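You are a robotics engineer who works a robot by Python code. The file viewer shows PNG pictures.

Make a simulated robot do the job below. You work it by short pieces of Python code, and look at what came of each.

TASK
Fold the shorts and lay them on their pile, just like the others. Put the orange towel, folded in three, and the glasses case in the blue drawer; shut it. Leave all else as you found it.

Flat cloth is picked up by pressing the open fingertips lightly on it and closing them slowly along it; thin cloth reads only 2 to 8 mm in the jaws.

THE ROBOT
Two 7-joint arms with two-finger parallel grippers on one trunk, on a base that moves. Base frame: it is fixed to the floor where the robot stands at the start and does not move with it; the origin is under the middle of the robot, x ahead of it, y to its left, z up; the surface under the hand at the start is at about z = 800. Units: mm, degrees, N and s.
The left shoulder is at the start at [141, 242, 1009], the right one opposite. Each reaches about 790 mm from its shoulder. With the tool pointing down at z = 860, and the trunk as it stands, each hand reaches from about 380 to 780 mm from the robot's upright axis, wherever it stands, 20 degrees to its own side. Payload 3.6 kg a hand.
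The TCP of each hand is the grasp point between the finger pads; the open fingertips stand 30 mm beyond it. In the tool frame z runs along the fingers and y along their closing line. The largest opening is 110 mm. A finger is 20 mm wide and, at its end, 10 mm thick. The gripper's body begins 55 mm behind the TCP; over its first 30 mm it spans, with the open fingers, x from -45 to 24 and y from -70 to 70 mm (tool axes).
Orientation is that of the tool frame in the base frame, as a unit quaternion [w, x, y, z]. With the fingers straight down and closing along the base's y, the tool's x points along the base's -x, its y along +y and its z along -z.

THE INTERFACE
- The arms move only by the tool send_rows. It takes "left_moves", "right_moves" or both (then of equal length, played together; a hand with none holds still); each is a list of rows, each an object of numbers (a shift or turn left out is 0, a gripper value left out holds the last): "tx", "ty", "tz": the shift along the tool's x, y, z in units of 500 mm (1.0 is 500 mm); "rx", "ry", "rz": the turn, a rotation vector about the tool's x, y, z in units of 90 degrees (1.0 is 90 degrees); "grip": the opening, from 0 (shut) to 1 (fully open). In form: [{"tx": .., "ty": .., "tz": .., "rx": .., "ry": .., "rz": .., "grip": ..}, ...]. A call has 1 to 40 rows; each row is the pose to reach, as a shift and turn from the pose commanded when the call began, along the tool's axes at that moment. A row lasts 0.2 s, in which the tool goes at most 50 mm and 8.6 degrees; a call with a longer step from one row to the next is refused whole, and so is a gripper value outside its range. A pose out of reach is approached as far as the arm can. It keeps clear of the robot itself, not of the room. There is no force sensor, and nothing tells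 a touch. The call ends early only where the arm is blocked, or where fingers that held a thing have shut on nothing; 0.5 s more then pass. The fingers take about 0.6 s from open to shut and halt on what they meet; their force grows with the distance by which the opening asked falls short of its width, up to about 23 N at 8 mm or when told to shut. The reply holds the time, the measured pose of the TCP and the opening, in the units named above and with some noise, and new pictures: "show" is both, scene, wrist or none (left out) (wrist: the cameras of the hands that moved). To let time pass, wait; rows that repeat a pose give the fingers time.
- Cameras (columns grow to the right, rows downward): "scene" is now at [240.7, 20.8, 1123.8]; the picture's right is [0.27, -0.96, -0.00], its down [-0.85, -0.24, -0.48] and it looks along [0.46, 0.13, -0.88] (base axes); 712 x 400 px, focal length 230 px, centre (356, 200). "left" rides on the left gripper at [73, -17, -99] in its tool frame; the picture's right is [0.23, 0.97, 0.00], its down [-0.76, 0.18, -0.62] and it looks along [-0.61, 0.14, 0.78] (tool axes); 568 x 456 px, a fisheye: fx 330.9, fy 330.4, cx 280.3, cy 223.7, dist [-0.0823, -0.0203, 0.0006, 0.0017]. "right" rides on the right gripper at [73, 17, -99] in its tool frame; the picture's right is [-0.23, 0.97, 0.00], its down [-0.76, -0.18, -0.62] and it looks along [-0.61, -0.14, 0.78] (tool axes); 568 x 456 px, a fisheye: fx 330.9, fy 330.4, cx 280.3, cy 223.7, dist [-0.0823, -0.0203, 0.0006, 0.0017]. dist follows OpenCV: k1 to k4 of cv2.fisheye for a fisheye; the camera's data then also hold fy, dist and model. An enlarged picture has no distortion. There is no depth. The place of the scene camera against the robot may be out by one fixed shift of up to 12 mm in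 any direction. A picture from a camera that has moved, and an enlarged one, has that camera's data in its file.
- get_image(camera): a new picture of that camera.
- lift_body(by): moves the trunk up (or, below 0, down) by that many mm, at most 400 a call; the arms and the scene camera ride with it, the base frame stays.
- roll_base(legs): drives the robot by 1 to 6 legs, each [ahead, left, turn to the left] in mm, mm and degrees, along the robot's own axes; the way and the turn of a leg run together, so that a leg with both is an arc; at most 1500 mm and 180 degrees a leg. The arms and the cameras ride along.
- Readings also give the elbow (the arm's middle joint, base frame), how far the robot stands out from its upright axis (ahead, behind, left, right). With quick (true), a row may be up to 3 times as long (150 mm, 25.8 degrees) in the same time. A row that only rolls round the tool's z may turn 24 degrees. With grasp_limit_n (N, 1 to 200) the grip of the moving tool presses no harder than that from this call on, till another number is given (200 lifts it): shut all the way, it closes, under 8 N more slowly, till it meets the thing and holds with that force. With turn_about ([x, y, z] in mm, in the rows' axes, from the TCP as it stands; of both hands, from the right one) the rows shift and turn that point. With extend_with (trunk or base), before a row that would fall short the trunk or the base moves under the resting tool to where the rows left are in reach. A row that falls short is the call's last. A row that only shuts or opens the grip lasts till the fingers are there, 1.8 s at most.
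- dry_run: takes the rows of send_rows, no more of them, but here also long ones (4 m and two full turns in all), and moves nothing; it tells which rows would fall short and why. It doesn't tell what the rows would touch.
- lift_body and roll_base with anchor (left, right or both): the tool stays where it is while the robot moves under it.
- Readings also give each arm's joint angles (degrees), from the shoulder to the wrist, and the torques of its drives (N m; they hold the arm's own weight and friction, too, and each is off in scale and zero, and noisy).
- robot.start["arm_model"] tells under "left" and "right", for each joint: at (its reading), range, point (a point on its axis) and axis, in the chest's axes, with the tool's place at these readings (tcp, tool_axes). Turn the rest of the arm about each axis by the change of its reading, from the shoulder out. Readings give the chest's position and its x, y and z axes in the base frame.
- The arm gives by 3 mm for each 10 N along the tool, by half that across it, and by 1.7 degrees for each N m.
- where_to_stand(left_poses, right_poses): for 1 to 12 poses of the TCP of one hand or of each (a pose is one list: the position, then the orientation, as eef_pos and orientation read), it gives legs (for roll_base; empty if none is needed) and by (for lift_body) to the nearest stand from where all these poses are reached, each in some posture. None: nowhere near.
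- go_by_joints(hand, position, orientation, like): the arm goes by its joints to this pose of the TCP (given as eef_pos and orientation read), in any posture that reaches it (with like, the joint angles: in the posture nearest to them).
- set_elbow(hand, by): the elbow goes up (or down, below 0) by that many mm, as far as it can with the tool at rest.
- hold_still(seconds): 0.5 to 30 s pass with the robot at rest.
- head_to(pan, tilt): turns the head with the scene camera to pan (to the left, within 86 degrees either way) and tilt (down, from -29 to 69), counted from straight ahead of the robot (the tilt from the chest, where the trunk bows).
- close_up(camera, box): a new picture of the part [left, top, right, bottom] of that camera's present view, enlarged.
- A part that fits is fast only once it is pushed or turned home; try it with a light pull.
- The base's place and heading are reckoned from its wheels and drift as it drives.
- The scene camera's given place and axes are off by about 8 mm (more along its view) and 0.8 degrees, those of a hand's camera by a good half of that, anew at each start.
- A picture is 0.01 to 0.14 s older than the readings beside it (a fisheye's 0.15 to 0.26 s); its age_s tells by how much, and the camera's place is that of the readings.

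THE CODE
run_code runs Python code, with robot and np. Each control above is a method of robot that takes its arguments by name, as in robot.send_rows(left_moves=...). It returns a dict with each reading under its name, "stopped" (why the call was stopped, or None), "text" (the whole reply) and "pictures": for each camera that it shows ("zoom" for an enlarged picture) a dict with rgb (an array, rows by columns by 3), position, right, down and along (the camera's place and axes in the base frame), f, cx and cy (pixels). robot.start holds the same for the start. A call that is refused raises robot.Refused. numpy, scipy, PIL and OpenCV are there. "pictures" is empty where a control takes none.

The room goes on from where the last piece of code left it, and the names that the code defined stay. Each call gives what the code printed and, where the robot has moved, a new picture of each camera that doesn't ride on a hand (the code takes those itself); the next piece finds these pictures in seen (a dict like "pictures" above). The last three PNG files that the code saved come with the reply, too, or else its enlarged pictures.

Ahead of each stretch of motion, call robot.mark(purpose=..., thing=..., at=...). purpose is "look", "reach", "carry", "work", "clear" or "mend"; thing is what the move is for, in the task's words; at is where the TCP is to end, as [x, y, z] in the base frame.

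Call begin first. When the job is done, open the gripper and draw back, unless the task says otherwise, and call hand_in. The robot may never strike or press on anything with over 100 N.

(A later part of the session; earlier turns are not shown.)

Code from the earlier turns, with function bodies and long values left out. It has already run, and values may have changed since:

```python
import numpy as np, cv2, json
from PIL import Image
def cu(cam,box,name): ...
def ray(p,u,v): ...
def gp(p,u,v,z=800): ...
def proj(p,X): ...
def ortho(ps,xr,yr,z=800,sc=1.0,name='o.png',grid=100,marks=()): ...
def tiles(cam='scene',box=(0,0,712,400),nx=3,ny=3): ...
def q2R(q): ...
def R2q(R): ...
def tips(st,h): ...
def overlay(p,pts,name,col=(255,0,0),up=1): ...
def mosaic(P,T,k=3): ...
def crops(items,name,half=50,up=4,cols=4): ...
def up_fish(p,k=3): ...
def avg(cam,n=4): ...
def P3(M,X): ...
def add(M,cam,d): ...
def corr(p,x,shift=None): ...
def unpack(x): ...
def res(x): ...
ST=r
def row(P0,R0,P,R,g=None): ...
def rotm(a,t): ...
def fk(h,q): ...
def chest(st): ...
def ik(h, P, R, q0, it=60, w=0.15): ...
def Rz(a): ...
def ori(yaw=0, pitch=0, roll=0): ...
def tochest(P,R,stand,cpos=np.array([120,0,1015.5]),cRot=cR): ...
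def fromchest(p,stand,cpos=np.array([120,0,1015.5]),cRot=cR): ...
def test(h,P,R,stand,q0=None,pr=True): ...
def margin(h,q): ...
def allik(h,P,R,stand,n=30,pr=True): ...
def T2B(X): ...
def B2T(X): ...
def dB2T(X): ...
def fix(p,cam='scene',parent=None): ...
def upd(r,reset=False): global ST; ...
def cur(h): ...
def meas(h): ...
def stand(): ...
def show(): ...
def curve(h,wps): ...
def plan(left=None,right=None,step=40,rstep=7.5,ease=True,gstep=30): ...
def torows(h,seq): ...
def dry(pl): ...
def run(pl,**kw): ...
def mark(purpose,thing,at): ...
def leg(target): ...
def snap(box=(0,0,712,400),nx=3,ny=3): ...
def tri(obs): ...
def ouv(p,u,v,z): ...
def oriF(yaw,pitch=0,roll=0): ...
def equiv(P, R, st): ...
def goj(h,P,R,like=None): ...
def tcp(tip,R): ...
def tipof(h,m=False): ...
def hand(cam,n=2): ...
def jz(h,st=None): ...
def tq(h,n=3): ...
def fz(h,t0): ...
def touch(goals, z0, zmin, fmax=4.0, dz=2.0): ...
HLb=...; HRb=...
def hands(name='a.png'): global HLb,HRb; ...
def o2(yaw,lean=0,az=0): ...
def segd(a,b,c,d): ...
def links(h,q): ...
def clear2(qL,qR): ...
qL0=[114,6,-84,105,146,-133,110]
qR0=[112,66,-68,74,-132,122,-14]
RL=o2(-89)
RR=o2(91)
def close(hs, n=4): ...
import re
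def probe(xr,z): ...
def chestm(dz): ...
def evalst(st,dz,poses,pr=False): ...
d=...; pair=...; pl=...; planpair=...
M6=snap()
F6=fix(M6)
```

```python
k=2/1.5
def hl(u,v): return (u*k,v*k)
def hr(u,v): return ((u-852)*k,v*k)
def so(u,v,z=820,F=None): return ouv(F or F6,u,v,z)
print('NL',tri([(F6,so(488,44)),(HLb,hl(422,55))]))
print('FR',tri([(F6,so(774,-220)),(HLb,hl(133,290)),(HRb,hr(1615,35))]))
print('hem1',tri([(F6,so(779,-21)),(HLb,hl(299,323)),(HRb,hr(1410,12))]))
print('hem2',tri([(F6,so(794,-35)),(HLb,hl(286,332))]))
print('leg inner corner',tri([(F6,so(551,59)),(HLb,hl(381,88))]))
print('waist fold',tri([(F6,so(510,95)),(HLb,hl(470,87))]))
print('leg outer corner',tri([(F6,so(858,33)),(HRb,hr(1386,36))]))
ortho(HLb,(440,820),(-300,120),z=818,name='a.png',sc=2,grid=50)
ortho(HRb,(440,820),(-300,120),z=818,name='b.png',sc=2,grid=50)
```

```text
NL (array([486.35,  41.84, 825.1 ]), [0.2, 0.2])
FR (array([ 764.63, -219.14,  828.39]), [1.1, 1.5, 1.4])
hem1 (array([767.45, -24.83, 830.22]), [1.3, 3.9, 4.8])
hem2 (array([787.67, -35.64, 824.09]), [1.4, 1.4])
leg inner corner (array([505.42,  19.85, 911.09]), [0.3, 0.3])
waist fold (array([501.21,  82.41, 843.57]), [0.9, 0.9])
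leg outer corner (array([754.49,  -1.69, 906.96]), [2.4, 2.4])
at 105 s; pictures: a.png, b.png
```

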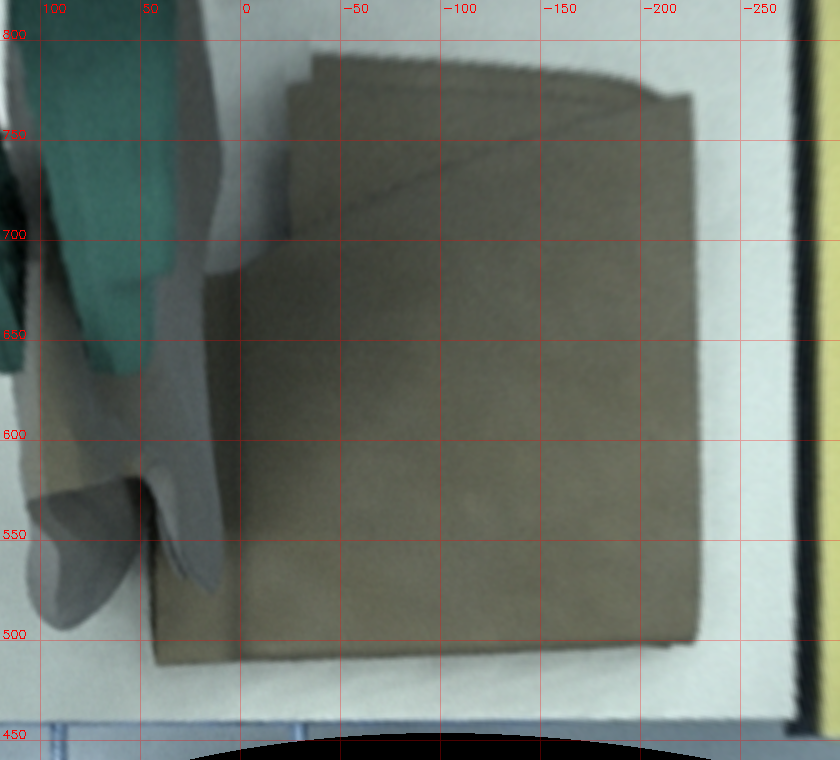

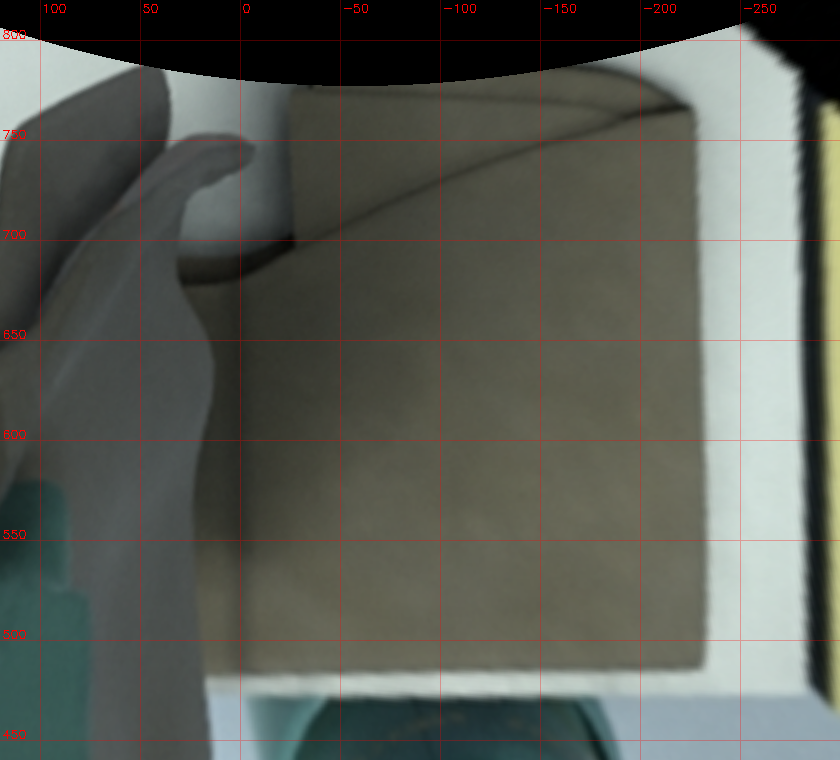

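```python
def chest_rel():
    x,y,hd=ST['robot x, y, heading']; cp_,cR_=chest(ST); Z=Rz(hd)
    return Z.T@(cp_-[x,y,0]),Z.T@cR_
def simpair(L,st,q=None):
    cp_,cR_=chest_rel(); qL,qR=q or (ST['left_joint angles'],ST['right_joint angles'])
    for a in L:
        (PL,RL_),(PR,RR_)=pair(*a)
        qL,e1,r1,p1=ik('left',*tochest(PL,RL_,st,cp_,cR_),qL);qR,e2,r2,p2=ik('right',*tochest(PR,RR_,st,cp_,cR_),qR)
        print(a,qL.round(0),round(e1),qR.round(0),round(e2),'clr',round(clear2(qL,qR)))
    return qL,qR
UC=627
q=simpair([((UC-5,100),91,1045,5,18),((UC-3,108),91,985,10,22)],stand())
q=simpair([((UC,-12),91,985,10,22),((UC,-100),91,925,22,32),((UC,-197),91,848,32,42),((UC,-260),91,848,32,42)],stand()+[0,-120,0],q)
pl=planpair([((UC-5,98),91,1045,5,18),((UC-3,108),91,985,10,22)],step=22,rstep=5)
d=dry(pl)
if 'every row' in d['text']:
    mark("carry","the shorts, onto their pile",pl['right'][-1][0])
    run(pl); show(); hands(); z=cu('scene',[150,100,450,330],'b.png')
```

```text
((622, 100), 91, 1045, 5, 18) [ 130.   36. -100.  113.  148. -113.   94.] 0 [115. -10. -94.  37. -99.  98.  35.] 0 clr 87
((624, 108), 91, 985, 10, 22) [ 123.   35. -103.  116.  137. -110.   97.] 0 [108.  -6. -93.  46. -99.  85.  43.] 0 clr 87
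((627, -12), 91, 985, 10, 22) [ 123.   34. -103.  115.  137. -111.   97.] 0 [108.  -6. -93.  45. -98.  86.  42.] 0 clr 87
((627, -100), 91, 925, 22, 32) [ 121.    9. -111.  110.  133. -108.  113.] 0 [  99.   21.  -91.   80. -101.   66.   56.] 0 clr 88
((627, -197), 91, 848, 32, 42) [ 107.  -16. -114.   90.  134. -119.  126.] 0 [ 82.  41. -86.  94. -99.  51.  48.] 0 clr 83
((627, -260), 91, 848, 32, 42) [ 101.  -23. -110.   77.  138. -129.  131.] 17 [ 78.  51. -82.  99. -96.  53.  40.] 0 clr 74
7 rows: every row is in reach
t 107.0 stand [ 163.1 -181.    18. ] chest [247.1, -125.1, 1140.5] head [-5.0, 52.0]
left [ 530.7  100.7 1014.6] cmd [ 530.6  101.2 1014.5] z [-0.    0.17 -0.99] y [-0.01  0.99  0.17] open 7.6 q [137.0, 30.0, -119.0, 116.0, 137.0, -93.0, 86.0] tq [10.48, -0.22, 6.25, -1.94, -0.01, -0.14, 0.07]
right [ 717.1   97.5 1012.5] cmd [ 717.7   98.4 1012.8] z [-0.    0.38 -0.93] y [ 0.01 -0.93 -0.38] open 6.8 q [106.0, -5.0, -89.0, 48.0, -104.0, 87.0, 44.0] tq [17.84, 0.37, 5.22, -1.05, 0.1, -0.35, 0.02]
at 108 s; pictures: scene, a.png, b.png
```

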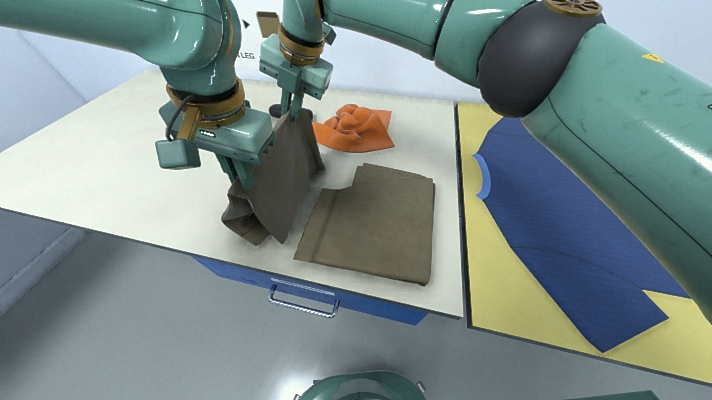

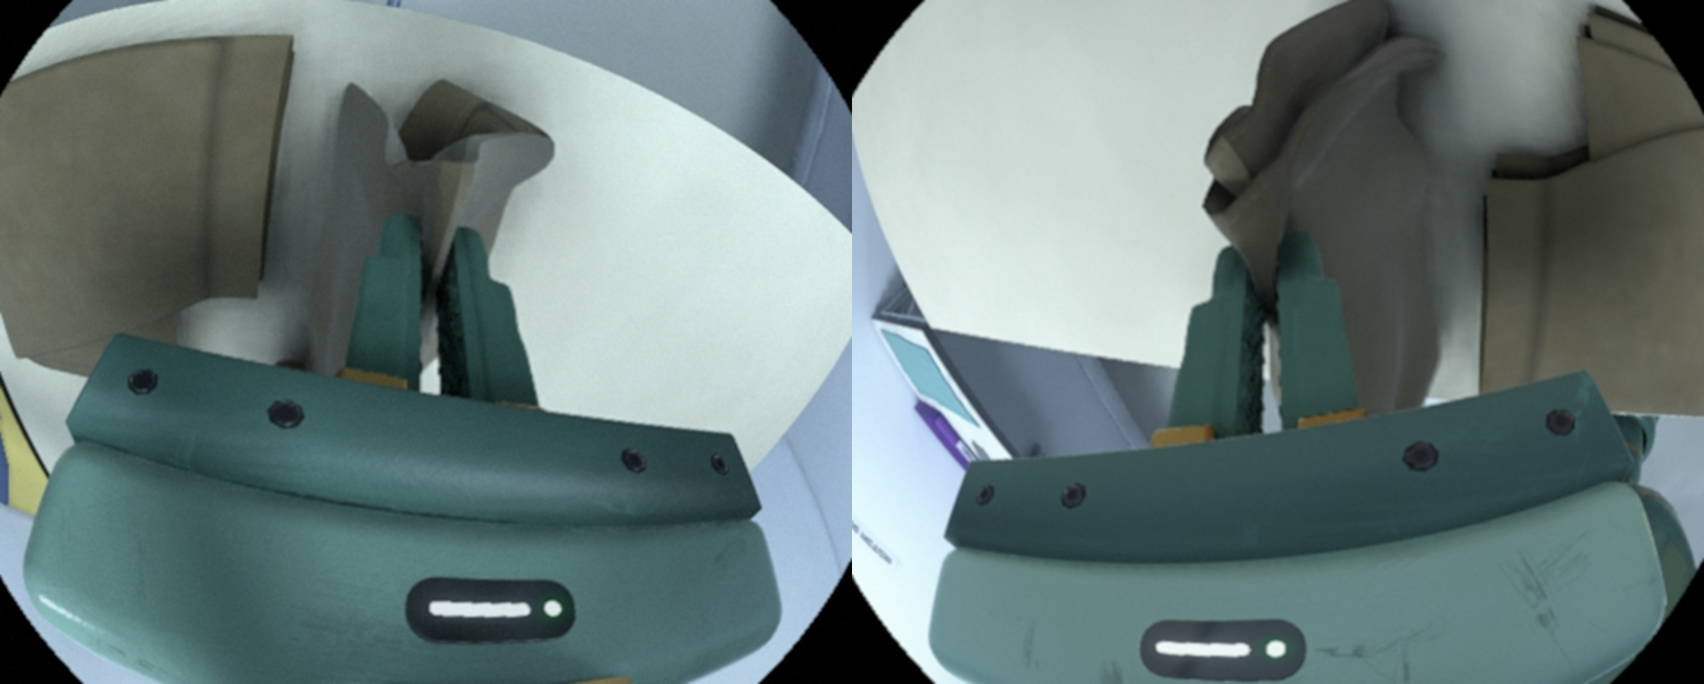

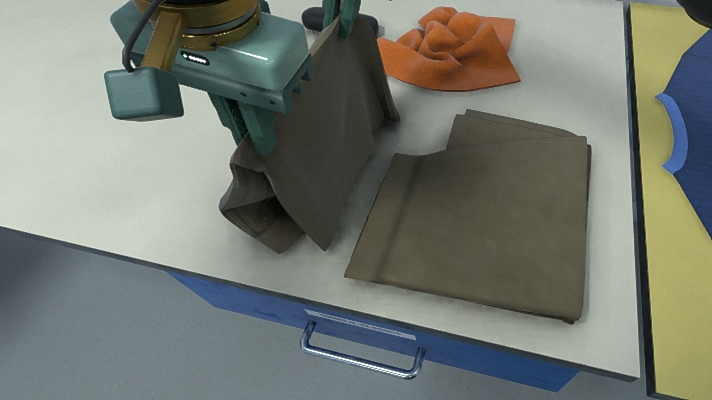

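```python
st=stand()
mark("carry","the shorts, onto their pile",cur('right')[0]+[0,-135,0])
upd(robot.roll_base(legs=[leg((st[0]-2,st[1]-132,st[2]))]),True)
show(); hands(); z=cu('scene',[100,100,400,330],'b.png')
M6=snap();F6=fix(M6)
ortho(F6,(400,1000),(-400,300),z=828,name='c.png',sc=1.6,grid=50)
print(tipof('left'),tipof('right'))
```

```text
t 110.0 stand [ 159.1 -316.9   17.8] chest [265.3, -258.5, 1140.5] head [-5.0, 52.0]
left [ 529.1  -33.9 1015.1] cmd [ 529.1  -33.9 1015.1] z [-0.    0.17 -0.98] y [-0.01  0.98  0.17] open 7.6 q [137.0, 30.0, -119.0, 116.0, 137.0, -93.0, 86.0] tq [10.36, -0.73, 6.15, -2.17, 0.04, -0.18, 0.08]
right [ 715.8  -37.3 1012.8] cmd [ 715.8  -37.3 1012.8] z [-0.    0.38 -0.93] y [ 0.01 -0.93 -0.38] open 6.8 q [106.0, -5.0, -89.0, 47.0, -104.0, 87.0, 43.0] tq [17.51, 0.95, 5.79, -1.22, 0.04, -0.48, 0.06]
[529.07 -28.72 985.56] [715.67 -26.04 985.  ]
at 111 s; pictures: scene, a.png, b.png, c.png
```

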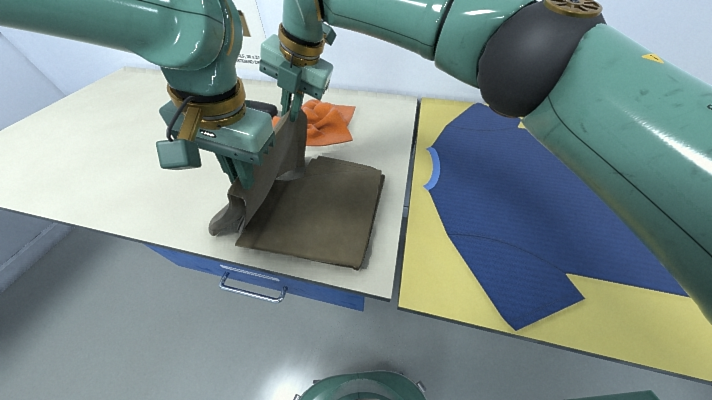

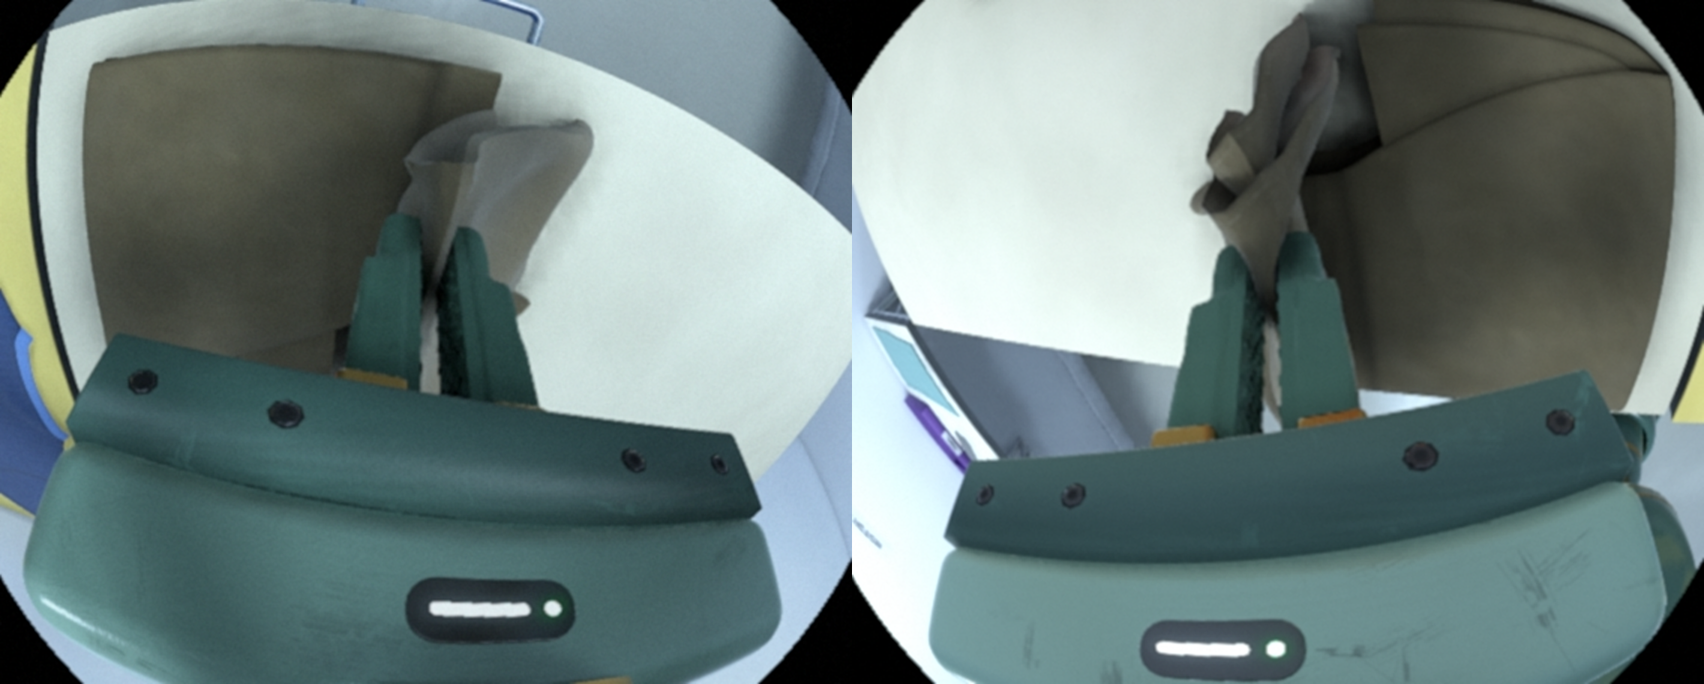

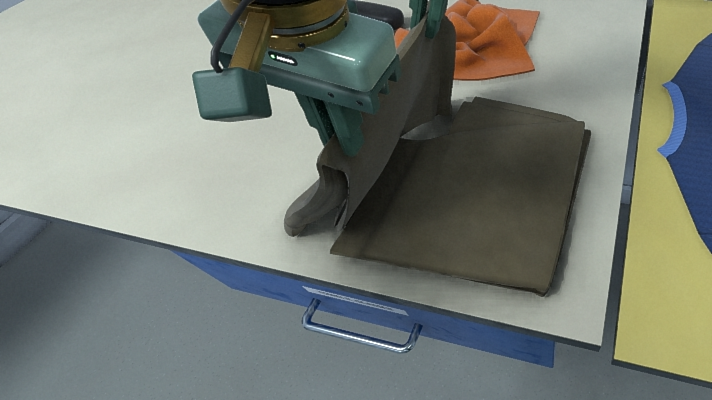

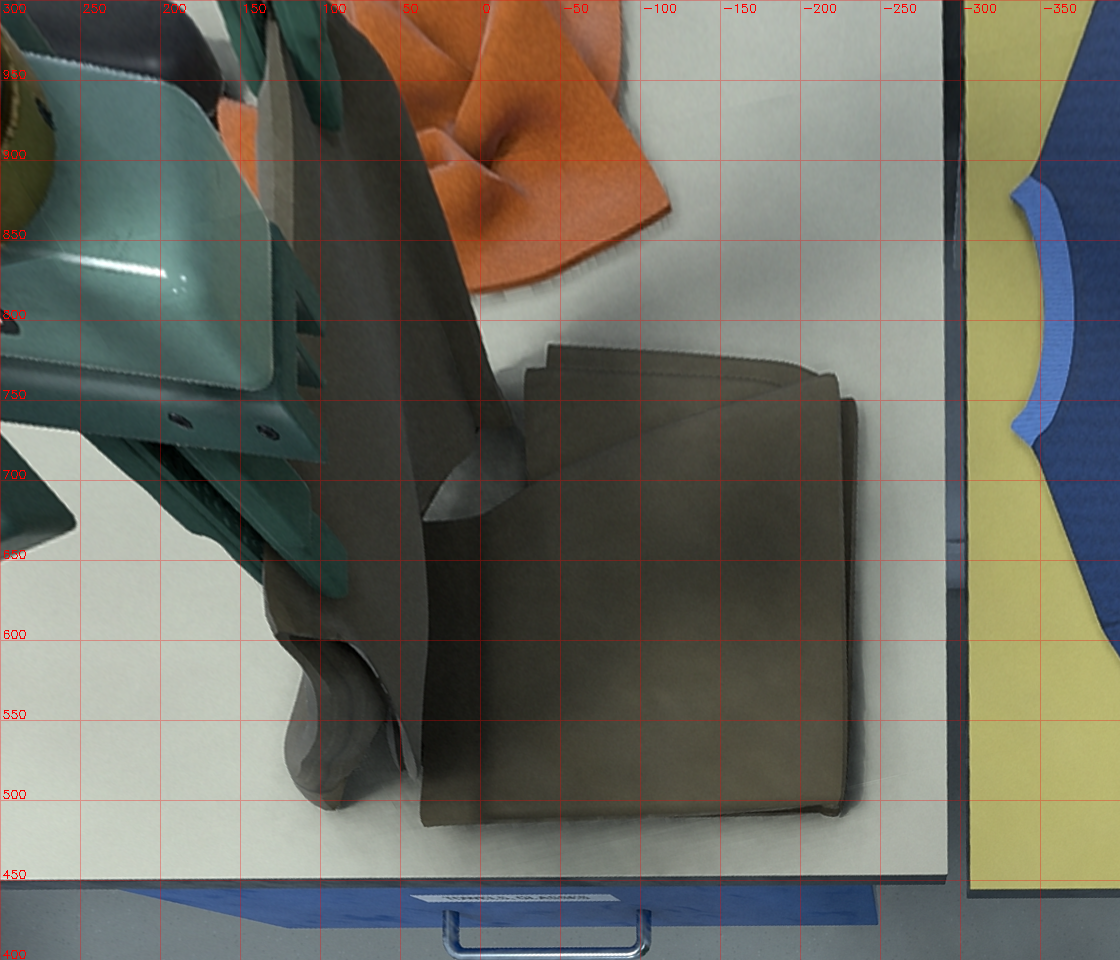

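```python
UC=624
pl=planpair([((UC,-68),91,972,14,25),((UC,-122),91,926,21,32),((UC,-172),91,878,28,39),((UC,-199),91,853,33,43)],step=22,rstep=5)
d=dry(pl)
if 'every row' in d['text']:
    mark("carry","the shorts, onto their pile",pl['right'][-1][0])
    run(pl); show(); hands(); z=cu('scene',[150,100,450,330],'b.png')
    M6=snap();F6=fix(M6)
    ortho(F6,(400,1000),(-400,300),z=838,name='c.png',sc=1.6,grid=50)
```

```text
12 rows: every row is in reach
t 113.6 stand [ 159.2 -316.8   17.9] chest [265.2, -257.7, 1139.9] head [-5.0, 52.0]
left [ 530.9 -216.7  878.1] cmd [ 530.8 -217.   878.2] z [-0.01  0.54 -0.84] y [-0.02  0.84  0.54] open 7.6 q [117.0, -19.0, -122.0, 92.0, 137.0, -105.0, 118.0] tq [9.94, 1.7, 5.87, -1.14, 0.22, -0.14, 0.0]
right [ 717.7 -217.8  874.5] cmd [ 717.8 -217.8  874.9] z [-0.01  0.68 -0.73] y [ 0.01 -0.73 -0.68] open 6.8 q [79.0, 40.0, -80.0, 94.0, -103.0, 54.0, 48.0] tq [15.05, 1.29, 7.64, 0.57, -0.04, -0.55, 0.0]
at 114 s; pictures: scene, a.png, b.png, c.png
```

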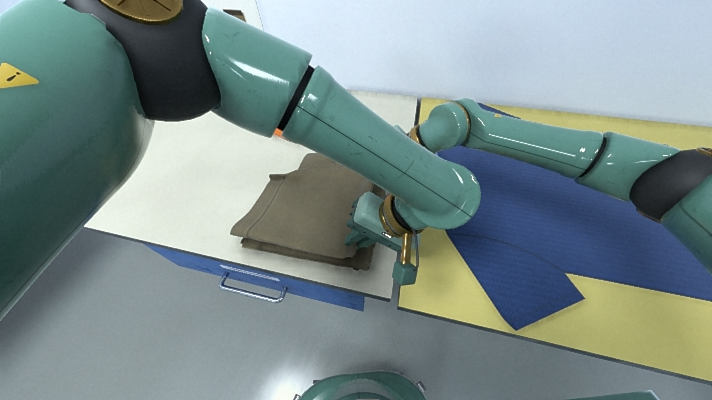

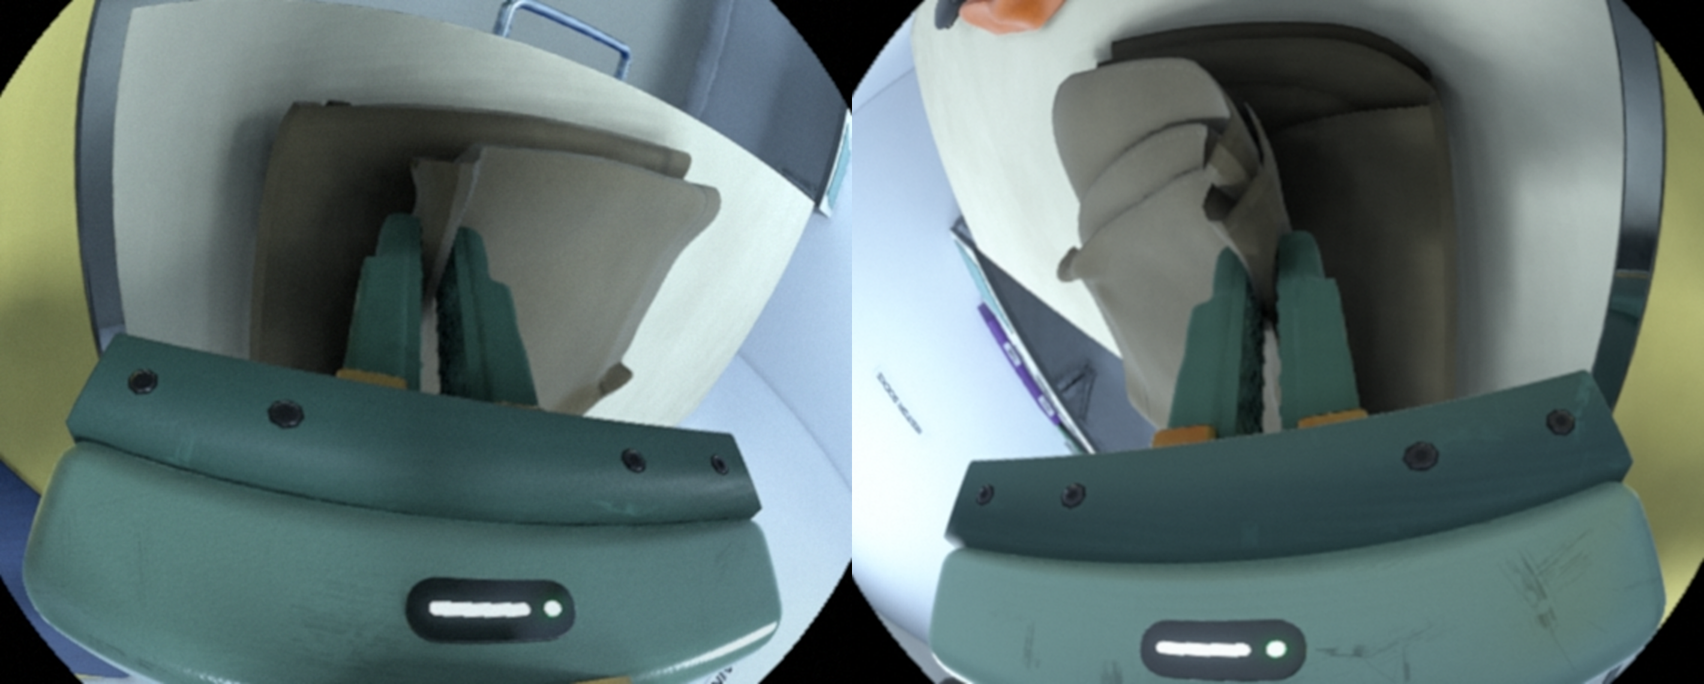

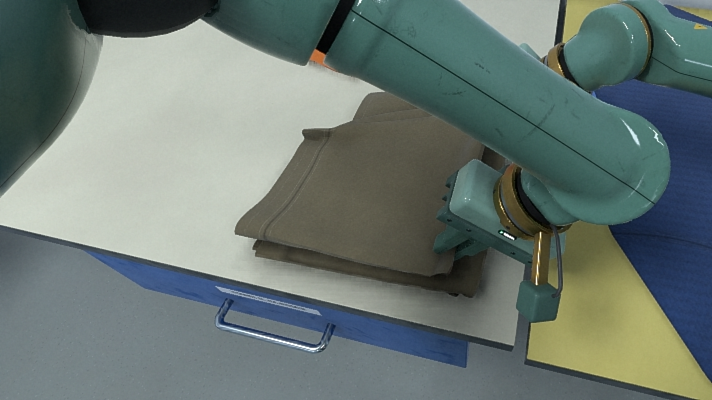

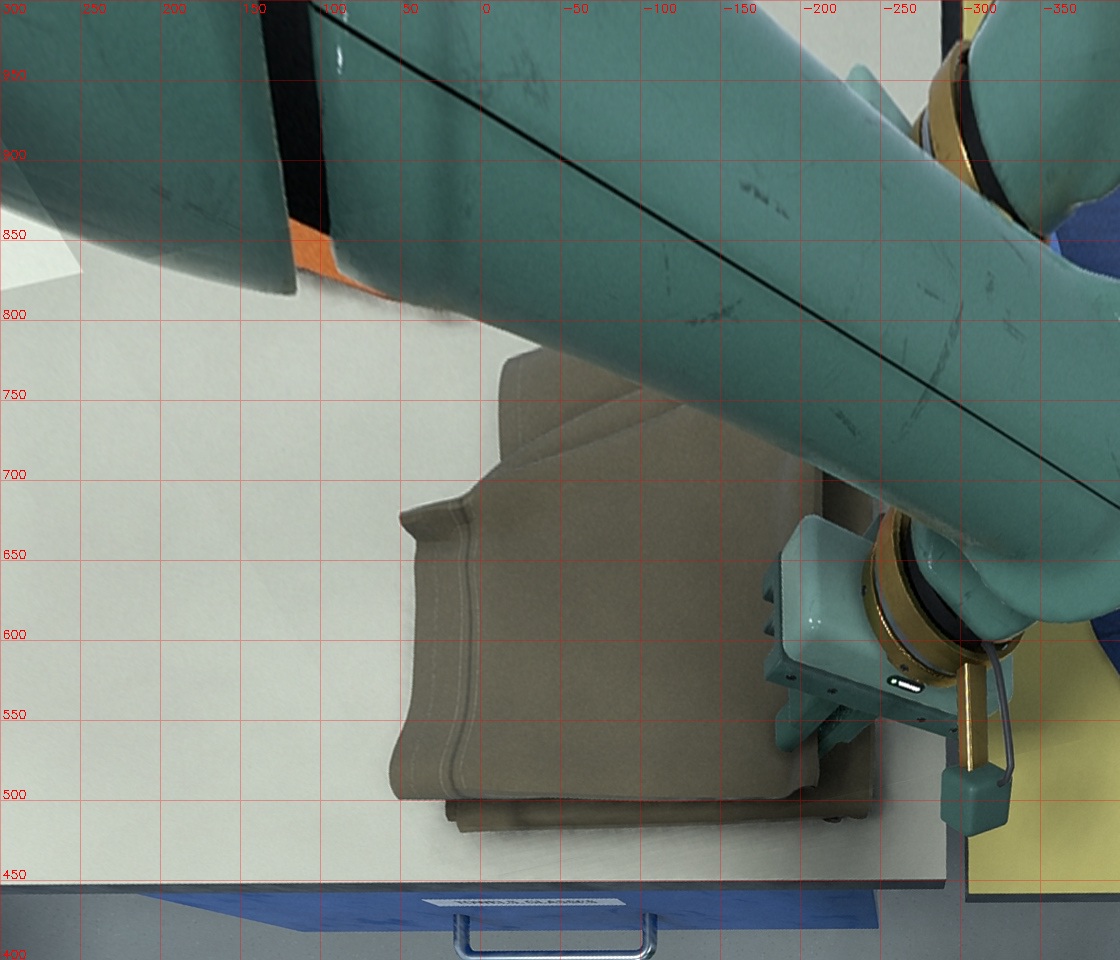

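```python
UC=613
p1=planpair([((UC,-206),91,848,34,44)],step=8)
def withg(pp,g): return {'left':[(pp[0][0],pp[0][1],g)],'right':[(pp[1][0],pp[1][1],g)]}
def cat(*pls): return {h:sum((p[h] for p in pls),[]) for h in pls[0]}
p2=cat(withg(pair((UC,-207),91,848,34,44),18),withg(pair((UC,-210),91,849,34,44),26))
p3=cat(*[withg(pair((UC,v),91,z,lL,lR),g) for v,z,lL,lR,g in((-222,852,33,43,28),(-240,858,30,41,30),(-256,870,25,37,30),(-266,890,18,31,30),(-266,915,11,25,30))])
d=dry(cat(p1,p2,p3))
if 'every row' in d['text']:
    mark("carry","the shorts, onto their pile",p1['right'][-1][0])
    run(cat(p1,p2))
    mark("clear","the shorts",p3['right'][-1][0])
    run(p3); show(); hands(); z=cu('scene',[150,100,450,330],'b.png')
    M6=snap();F6=fix(M6)
    ortho(F6,(400,1000),(-400,300),z=838,name='c.png',sc=1.6,grid=50)
```

```text
9 rows: every row is in reach
t 116.3 stand [ 159.1 -316.9   17.9] chest [265.3, -258.1, 1139.6] head [-5.0, 52.0]
left [ 519.5 -273.1  944.8] cmd [ 519.6 -273.4  944.4] z [ 0.    0.19 -0.98] y [-0.02  0.98  0.19] open 30.6 q [110.0, -7.0, -98.0, 100.0, 132.0, -110.0, 124.0] tq [10.33, 0.59, 6.95, -1.0, 0.08, -0.24, 0.03]
right [ 706.2 -277.3  941.9] cmd [ 706.7 -277.   942.2] z [-0.01  0.42 -0.91] y [ 0.02 -0.91 -0.42] open 30.2 q [95.0, 44.0, -86.0, 103.0, -110.0, 78.0, 52.0] tq [14.13, -1.17, 7.26, -0.13, 0.19, -0.29, 0.01]
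at 116 s; pictures: scene, a.png, b.png, c.png
```

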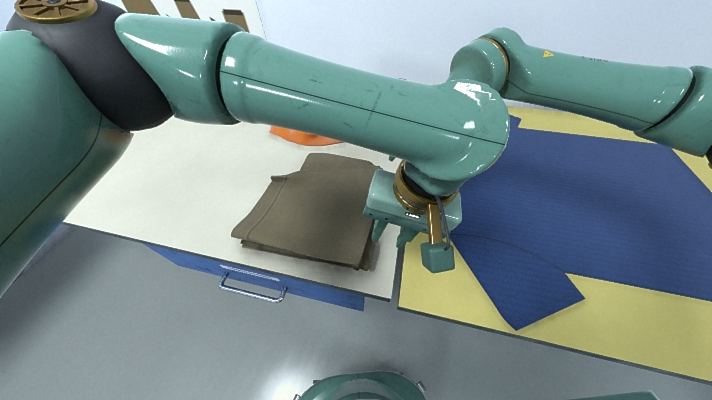

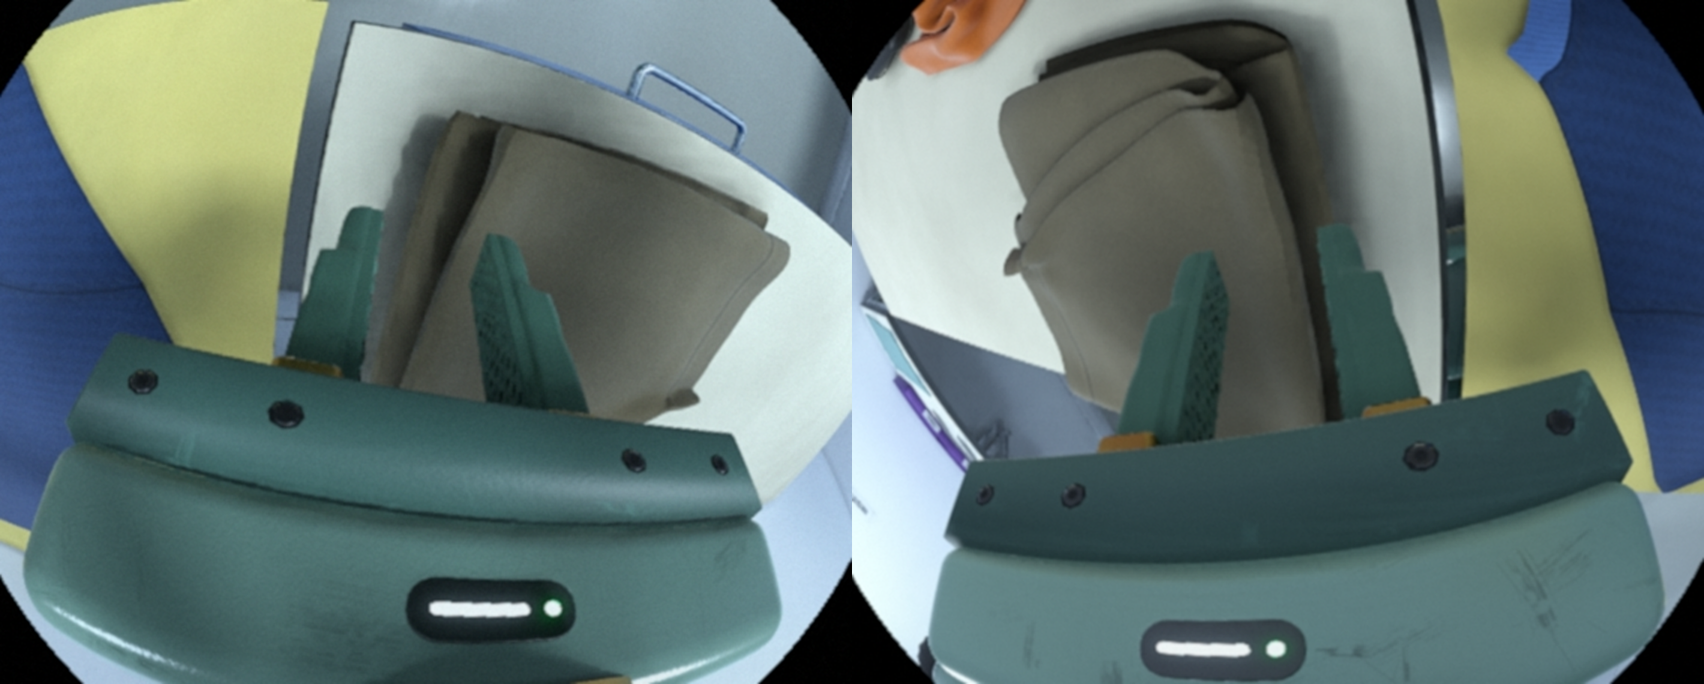

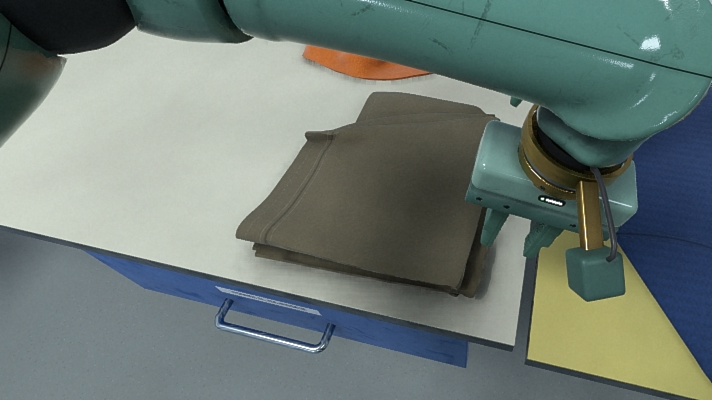

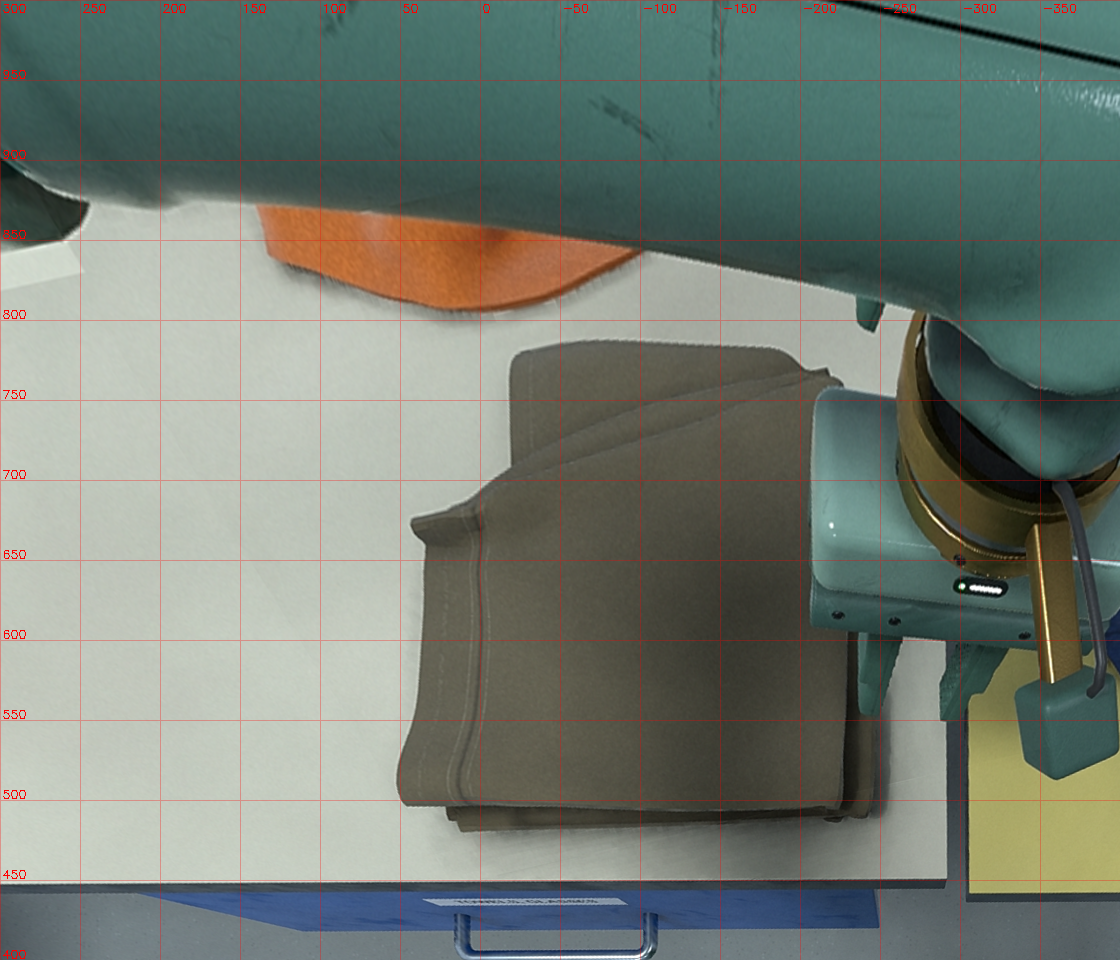

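```python
mark("reach","the orange towel",[701,-106,942])
upd(robot.roll_base(legs=[leg((160,35,0))]),True)
upd(robot.head_to(pan=0,tilt=45))
show()
M7=snap();F7=fix(M7); hands(); HL7,HR7=HLb,HRb
ortho(F7,(400,1250),(-350,500),z=803,name='c.png',sc=1.3,grid=50)
```

```text
t 119.7 stand [157.9  44.1   0.4] chest [220.8, 75.3, 1139.5] head [0.0, 45.0]
left [516.4 -26.5 944.3] cmd [515.9 -27.5 944.3] z [ 0.06  0.18 -0.98] y [0.28 0.94 0.19] open 30.6 q [110.0, -7.0, -98.0, 100.0, 132.0, -111.0, 124.0] tq [10.33, 0.83, 7.19, -0.83, -0.01, -0.16, 0.01]
right [693.6 -86.4 942.2] cmd [693.1 -87.5 942.1] z [ 0.12  0.41 -0.91] y [-0.26 -0.87 -0.42] open 30.2 q [95.0, 44.0, -86.0, 103.0, -110.0, 78.0, 51.0] tq [13.73, -0.13, 7.42, -0.27, 0.09, -0.34, 0.09]
at 120 s; pictures: scene, a.png, c.png
```

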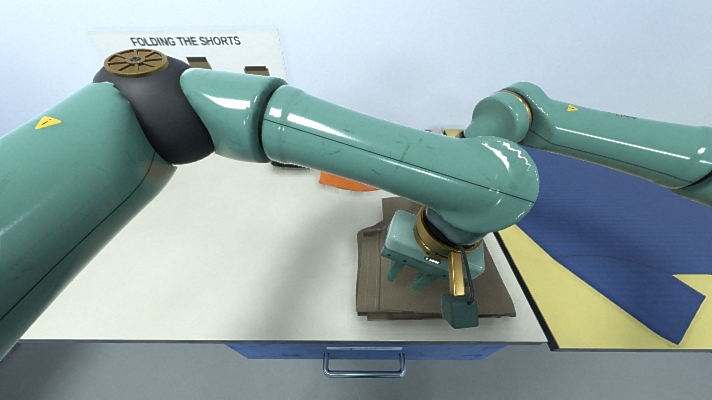

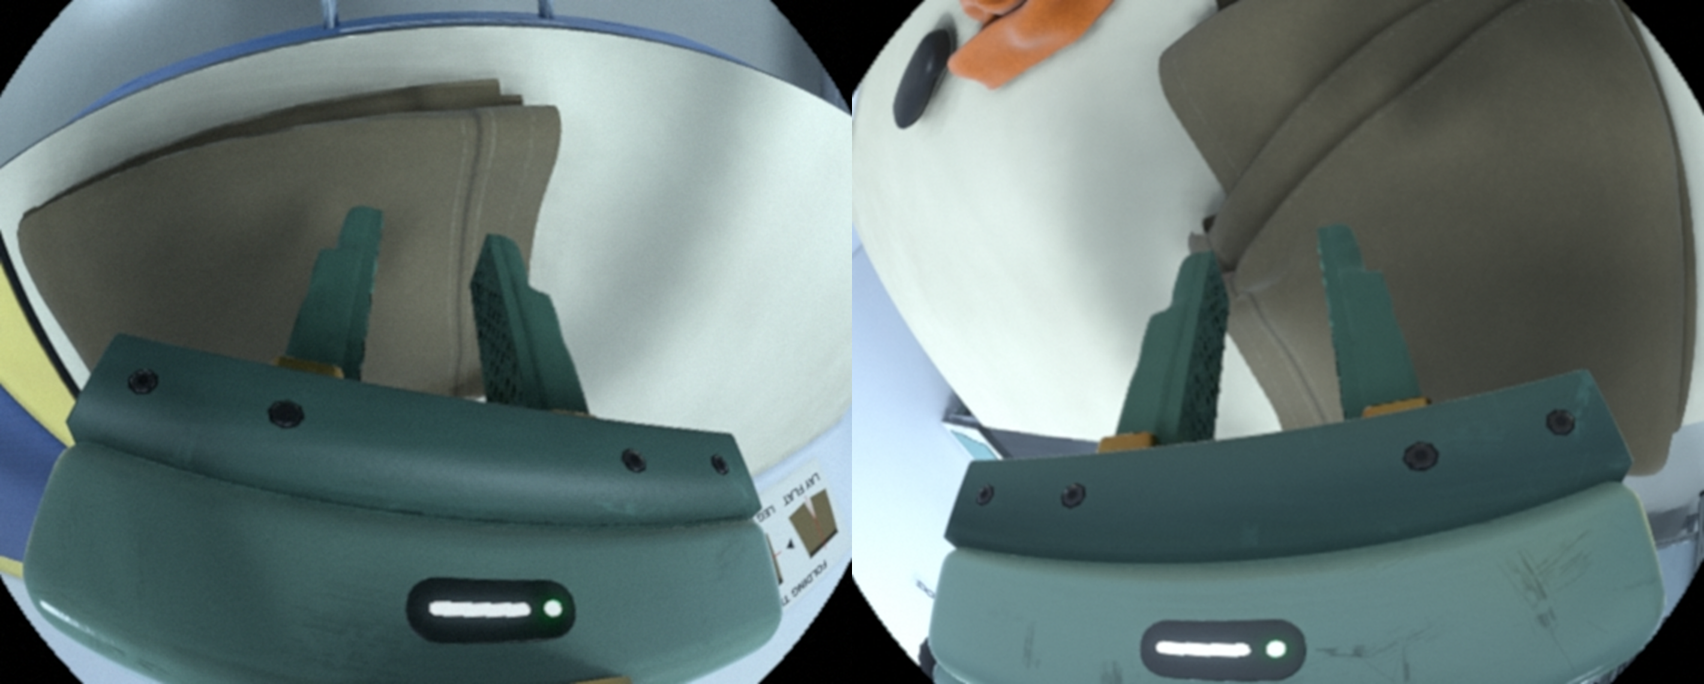

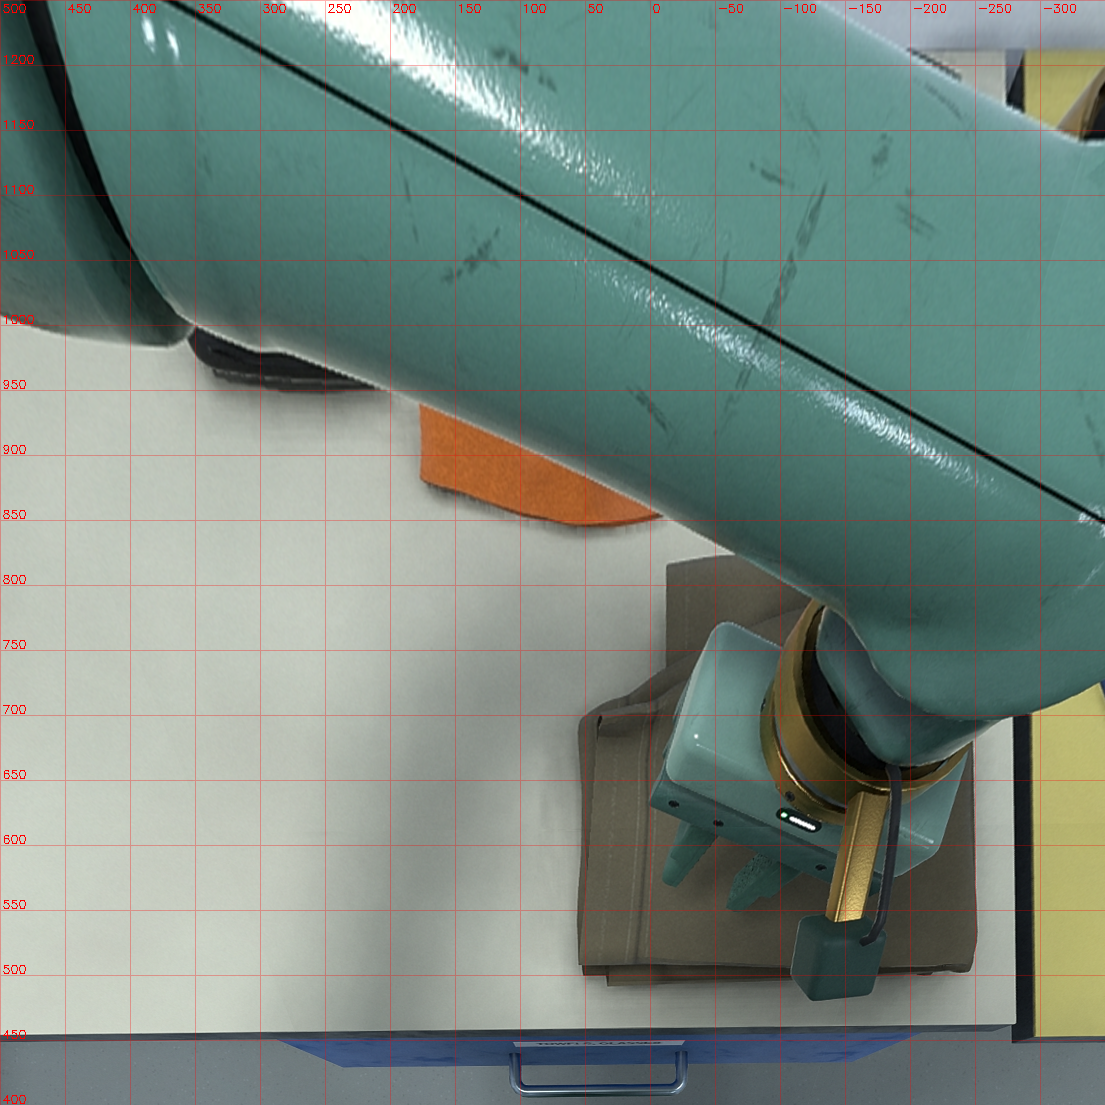

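```python
za=cu('scene',[340,205,410,245],'a.png')
zs=[]
for z in (832,840,848):
    A=ortho(F7,(480,720),(-40,90),z=z,name=None,sc=2.5,grid=0);B=ortho(HL7,(480,720),(-40,90),z=z,name=None,sc=2.5,grid=0);C=ortho(HR7,(480,720),(-40,90),z=z,name=None,sc=2.5,grid=0)
    zs.append(np.hstack([A,B,C]))
ortho(F7,(480,720),(-40,90),z=838,name='t1.png',sc=4,grid=20);ortho(HL7,(480,720),(-40,90),z=838,name='t2.png',sc=4,grid=20);ortho(HR7,(480,720),(-40,90),z=838,name='t3.png',sc=4,grid=20)
import os
Image.fromarray((255*(np.hstack([np.array(Image.open(f't{i}.png')) for i in(1,2,3)])/255.)**.7).astype(np.uint8)).save('b.png')
for i in(1,2,3): os.remove(f't{i}.png')
print(F7['position'],HL7['position'],HR7['position'])
```

```text
[ 348.72   45.83 1267.1 ] [ 436.5   -42.13 1041.12] [ 748.2  -164.92 1024.42]
at 120 s; pictures: a.png, b.png
```

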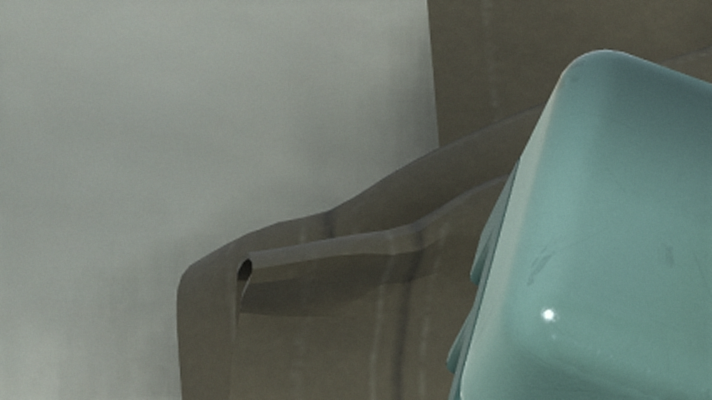

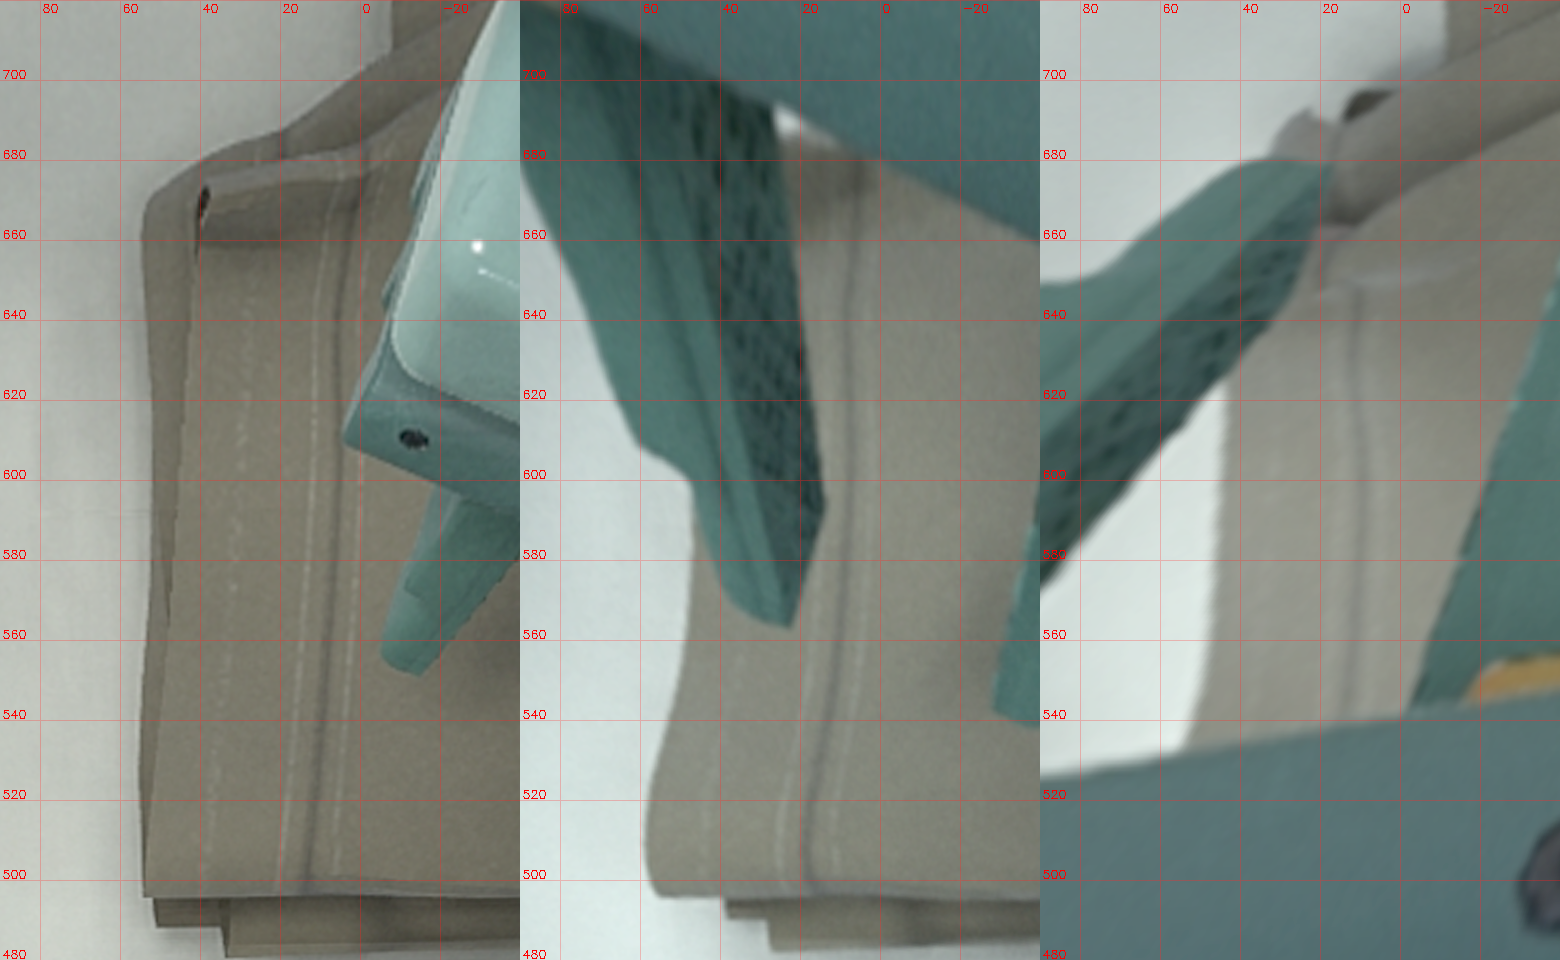

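```python
Rb=o2(-90)
R1=o2(145,14,75);R2=o2(122,4,60);R3=o2(115)
p1=plan(left=[(tcp([585,12,880],o2(-62,4,80)),o2(-62,4,80),10),(tcp([622,22,852],Rb),Rb,0)],right=[(tcp([735,-150,912],R1),R1,40),(tcp([765,-175,905],R2),R2,50)],step=30,rstep=8)
Pr=p1['right'][-1]
st=[(634,844),(646,843),(657,842),(666,840),(672,836),(680,833),(692,835),(708,848),(730,866),(755,882)]
p2={'left':[(tcp([u,22+max(0,u-700)*1.3,z],Rb),o2(-90-max(0,u-700)*.2),min(55,max(0,u-692))) for u,z in st]}
p2['right']=[(tcp(np.array([765,-175,905])+np.array([25,45,-10])*f,R2),o2(122-7*f,4-4*f,60),55) for f in np.linspace(.1,1,10)]
pl=cat(p1,p2);d=dry(pl)
if 'every row' in d['text']:
    mark("work","stroke the shorts' waistband corner flat",p2['left'][-1][0])
    run(pl); show(); hands()
    za=cu('scene',[330,185,530,330],'b.png')
    M7=snap();F7=fix(M7)
    ortho(F7,(400,1250),(-350,500),z=803,name='c.png',sc=1.3,grid=50)
```

```text
21 rows: every row is in reach
t 124.5 stand [157.9  44.1   0.4] chest [221.0, 75.3, 1139.5] head [0.0, 45.0]
left [755.6  95.  911.8] cmd [755.   93.5 912. ] z [-0. -0. -1.] y [ 0.98 -0.19 -0.  ] open 55.4 q [85.0, 6.0, -66.0, 62.0, 110.0, -126.0, -7.0] tq [14.69, -1.18, 5.49, 2.0, -0.09, -0.04, 0.05]
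right [ 790.2 -130.8  924.9] cmd [ 789.  -131.8  924.9] z [ 0.  0. -1.] y [-0.91 -0.42 -0.  ] open 55.4 q [102.0, 23.0, -97.0, 63.0, -118.0, 102.0, 73.0] tq [17.7, 0.06, 5.98, -0.43, -0.05, -0.13, 0.1]
at 125 s; pictures: scene, a.png, b.png, c.png
```

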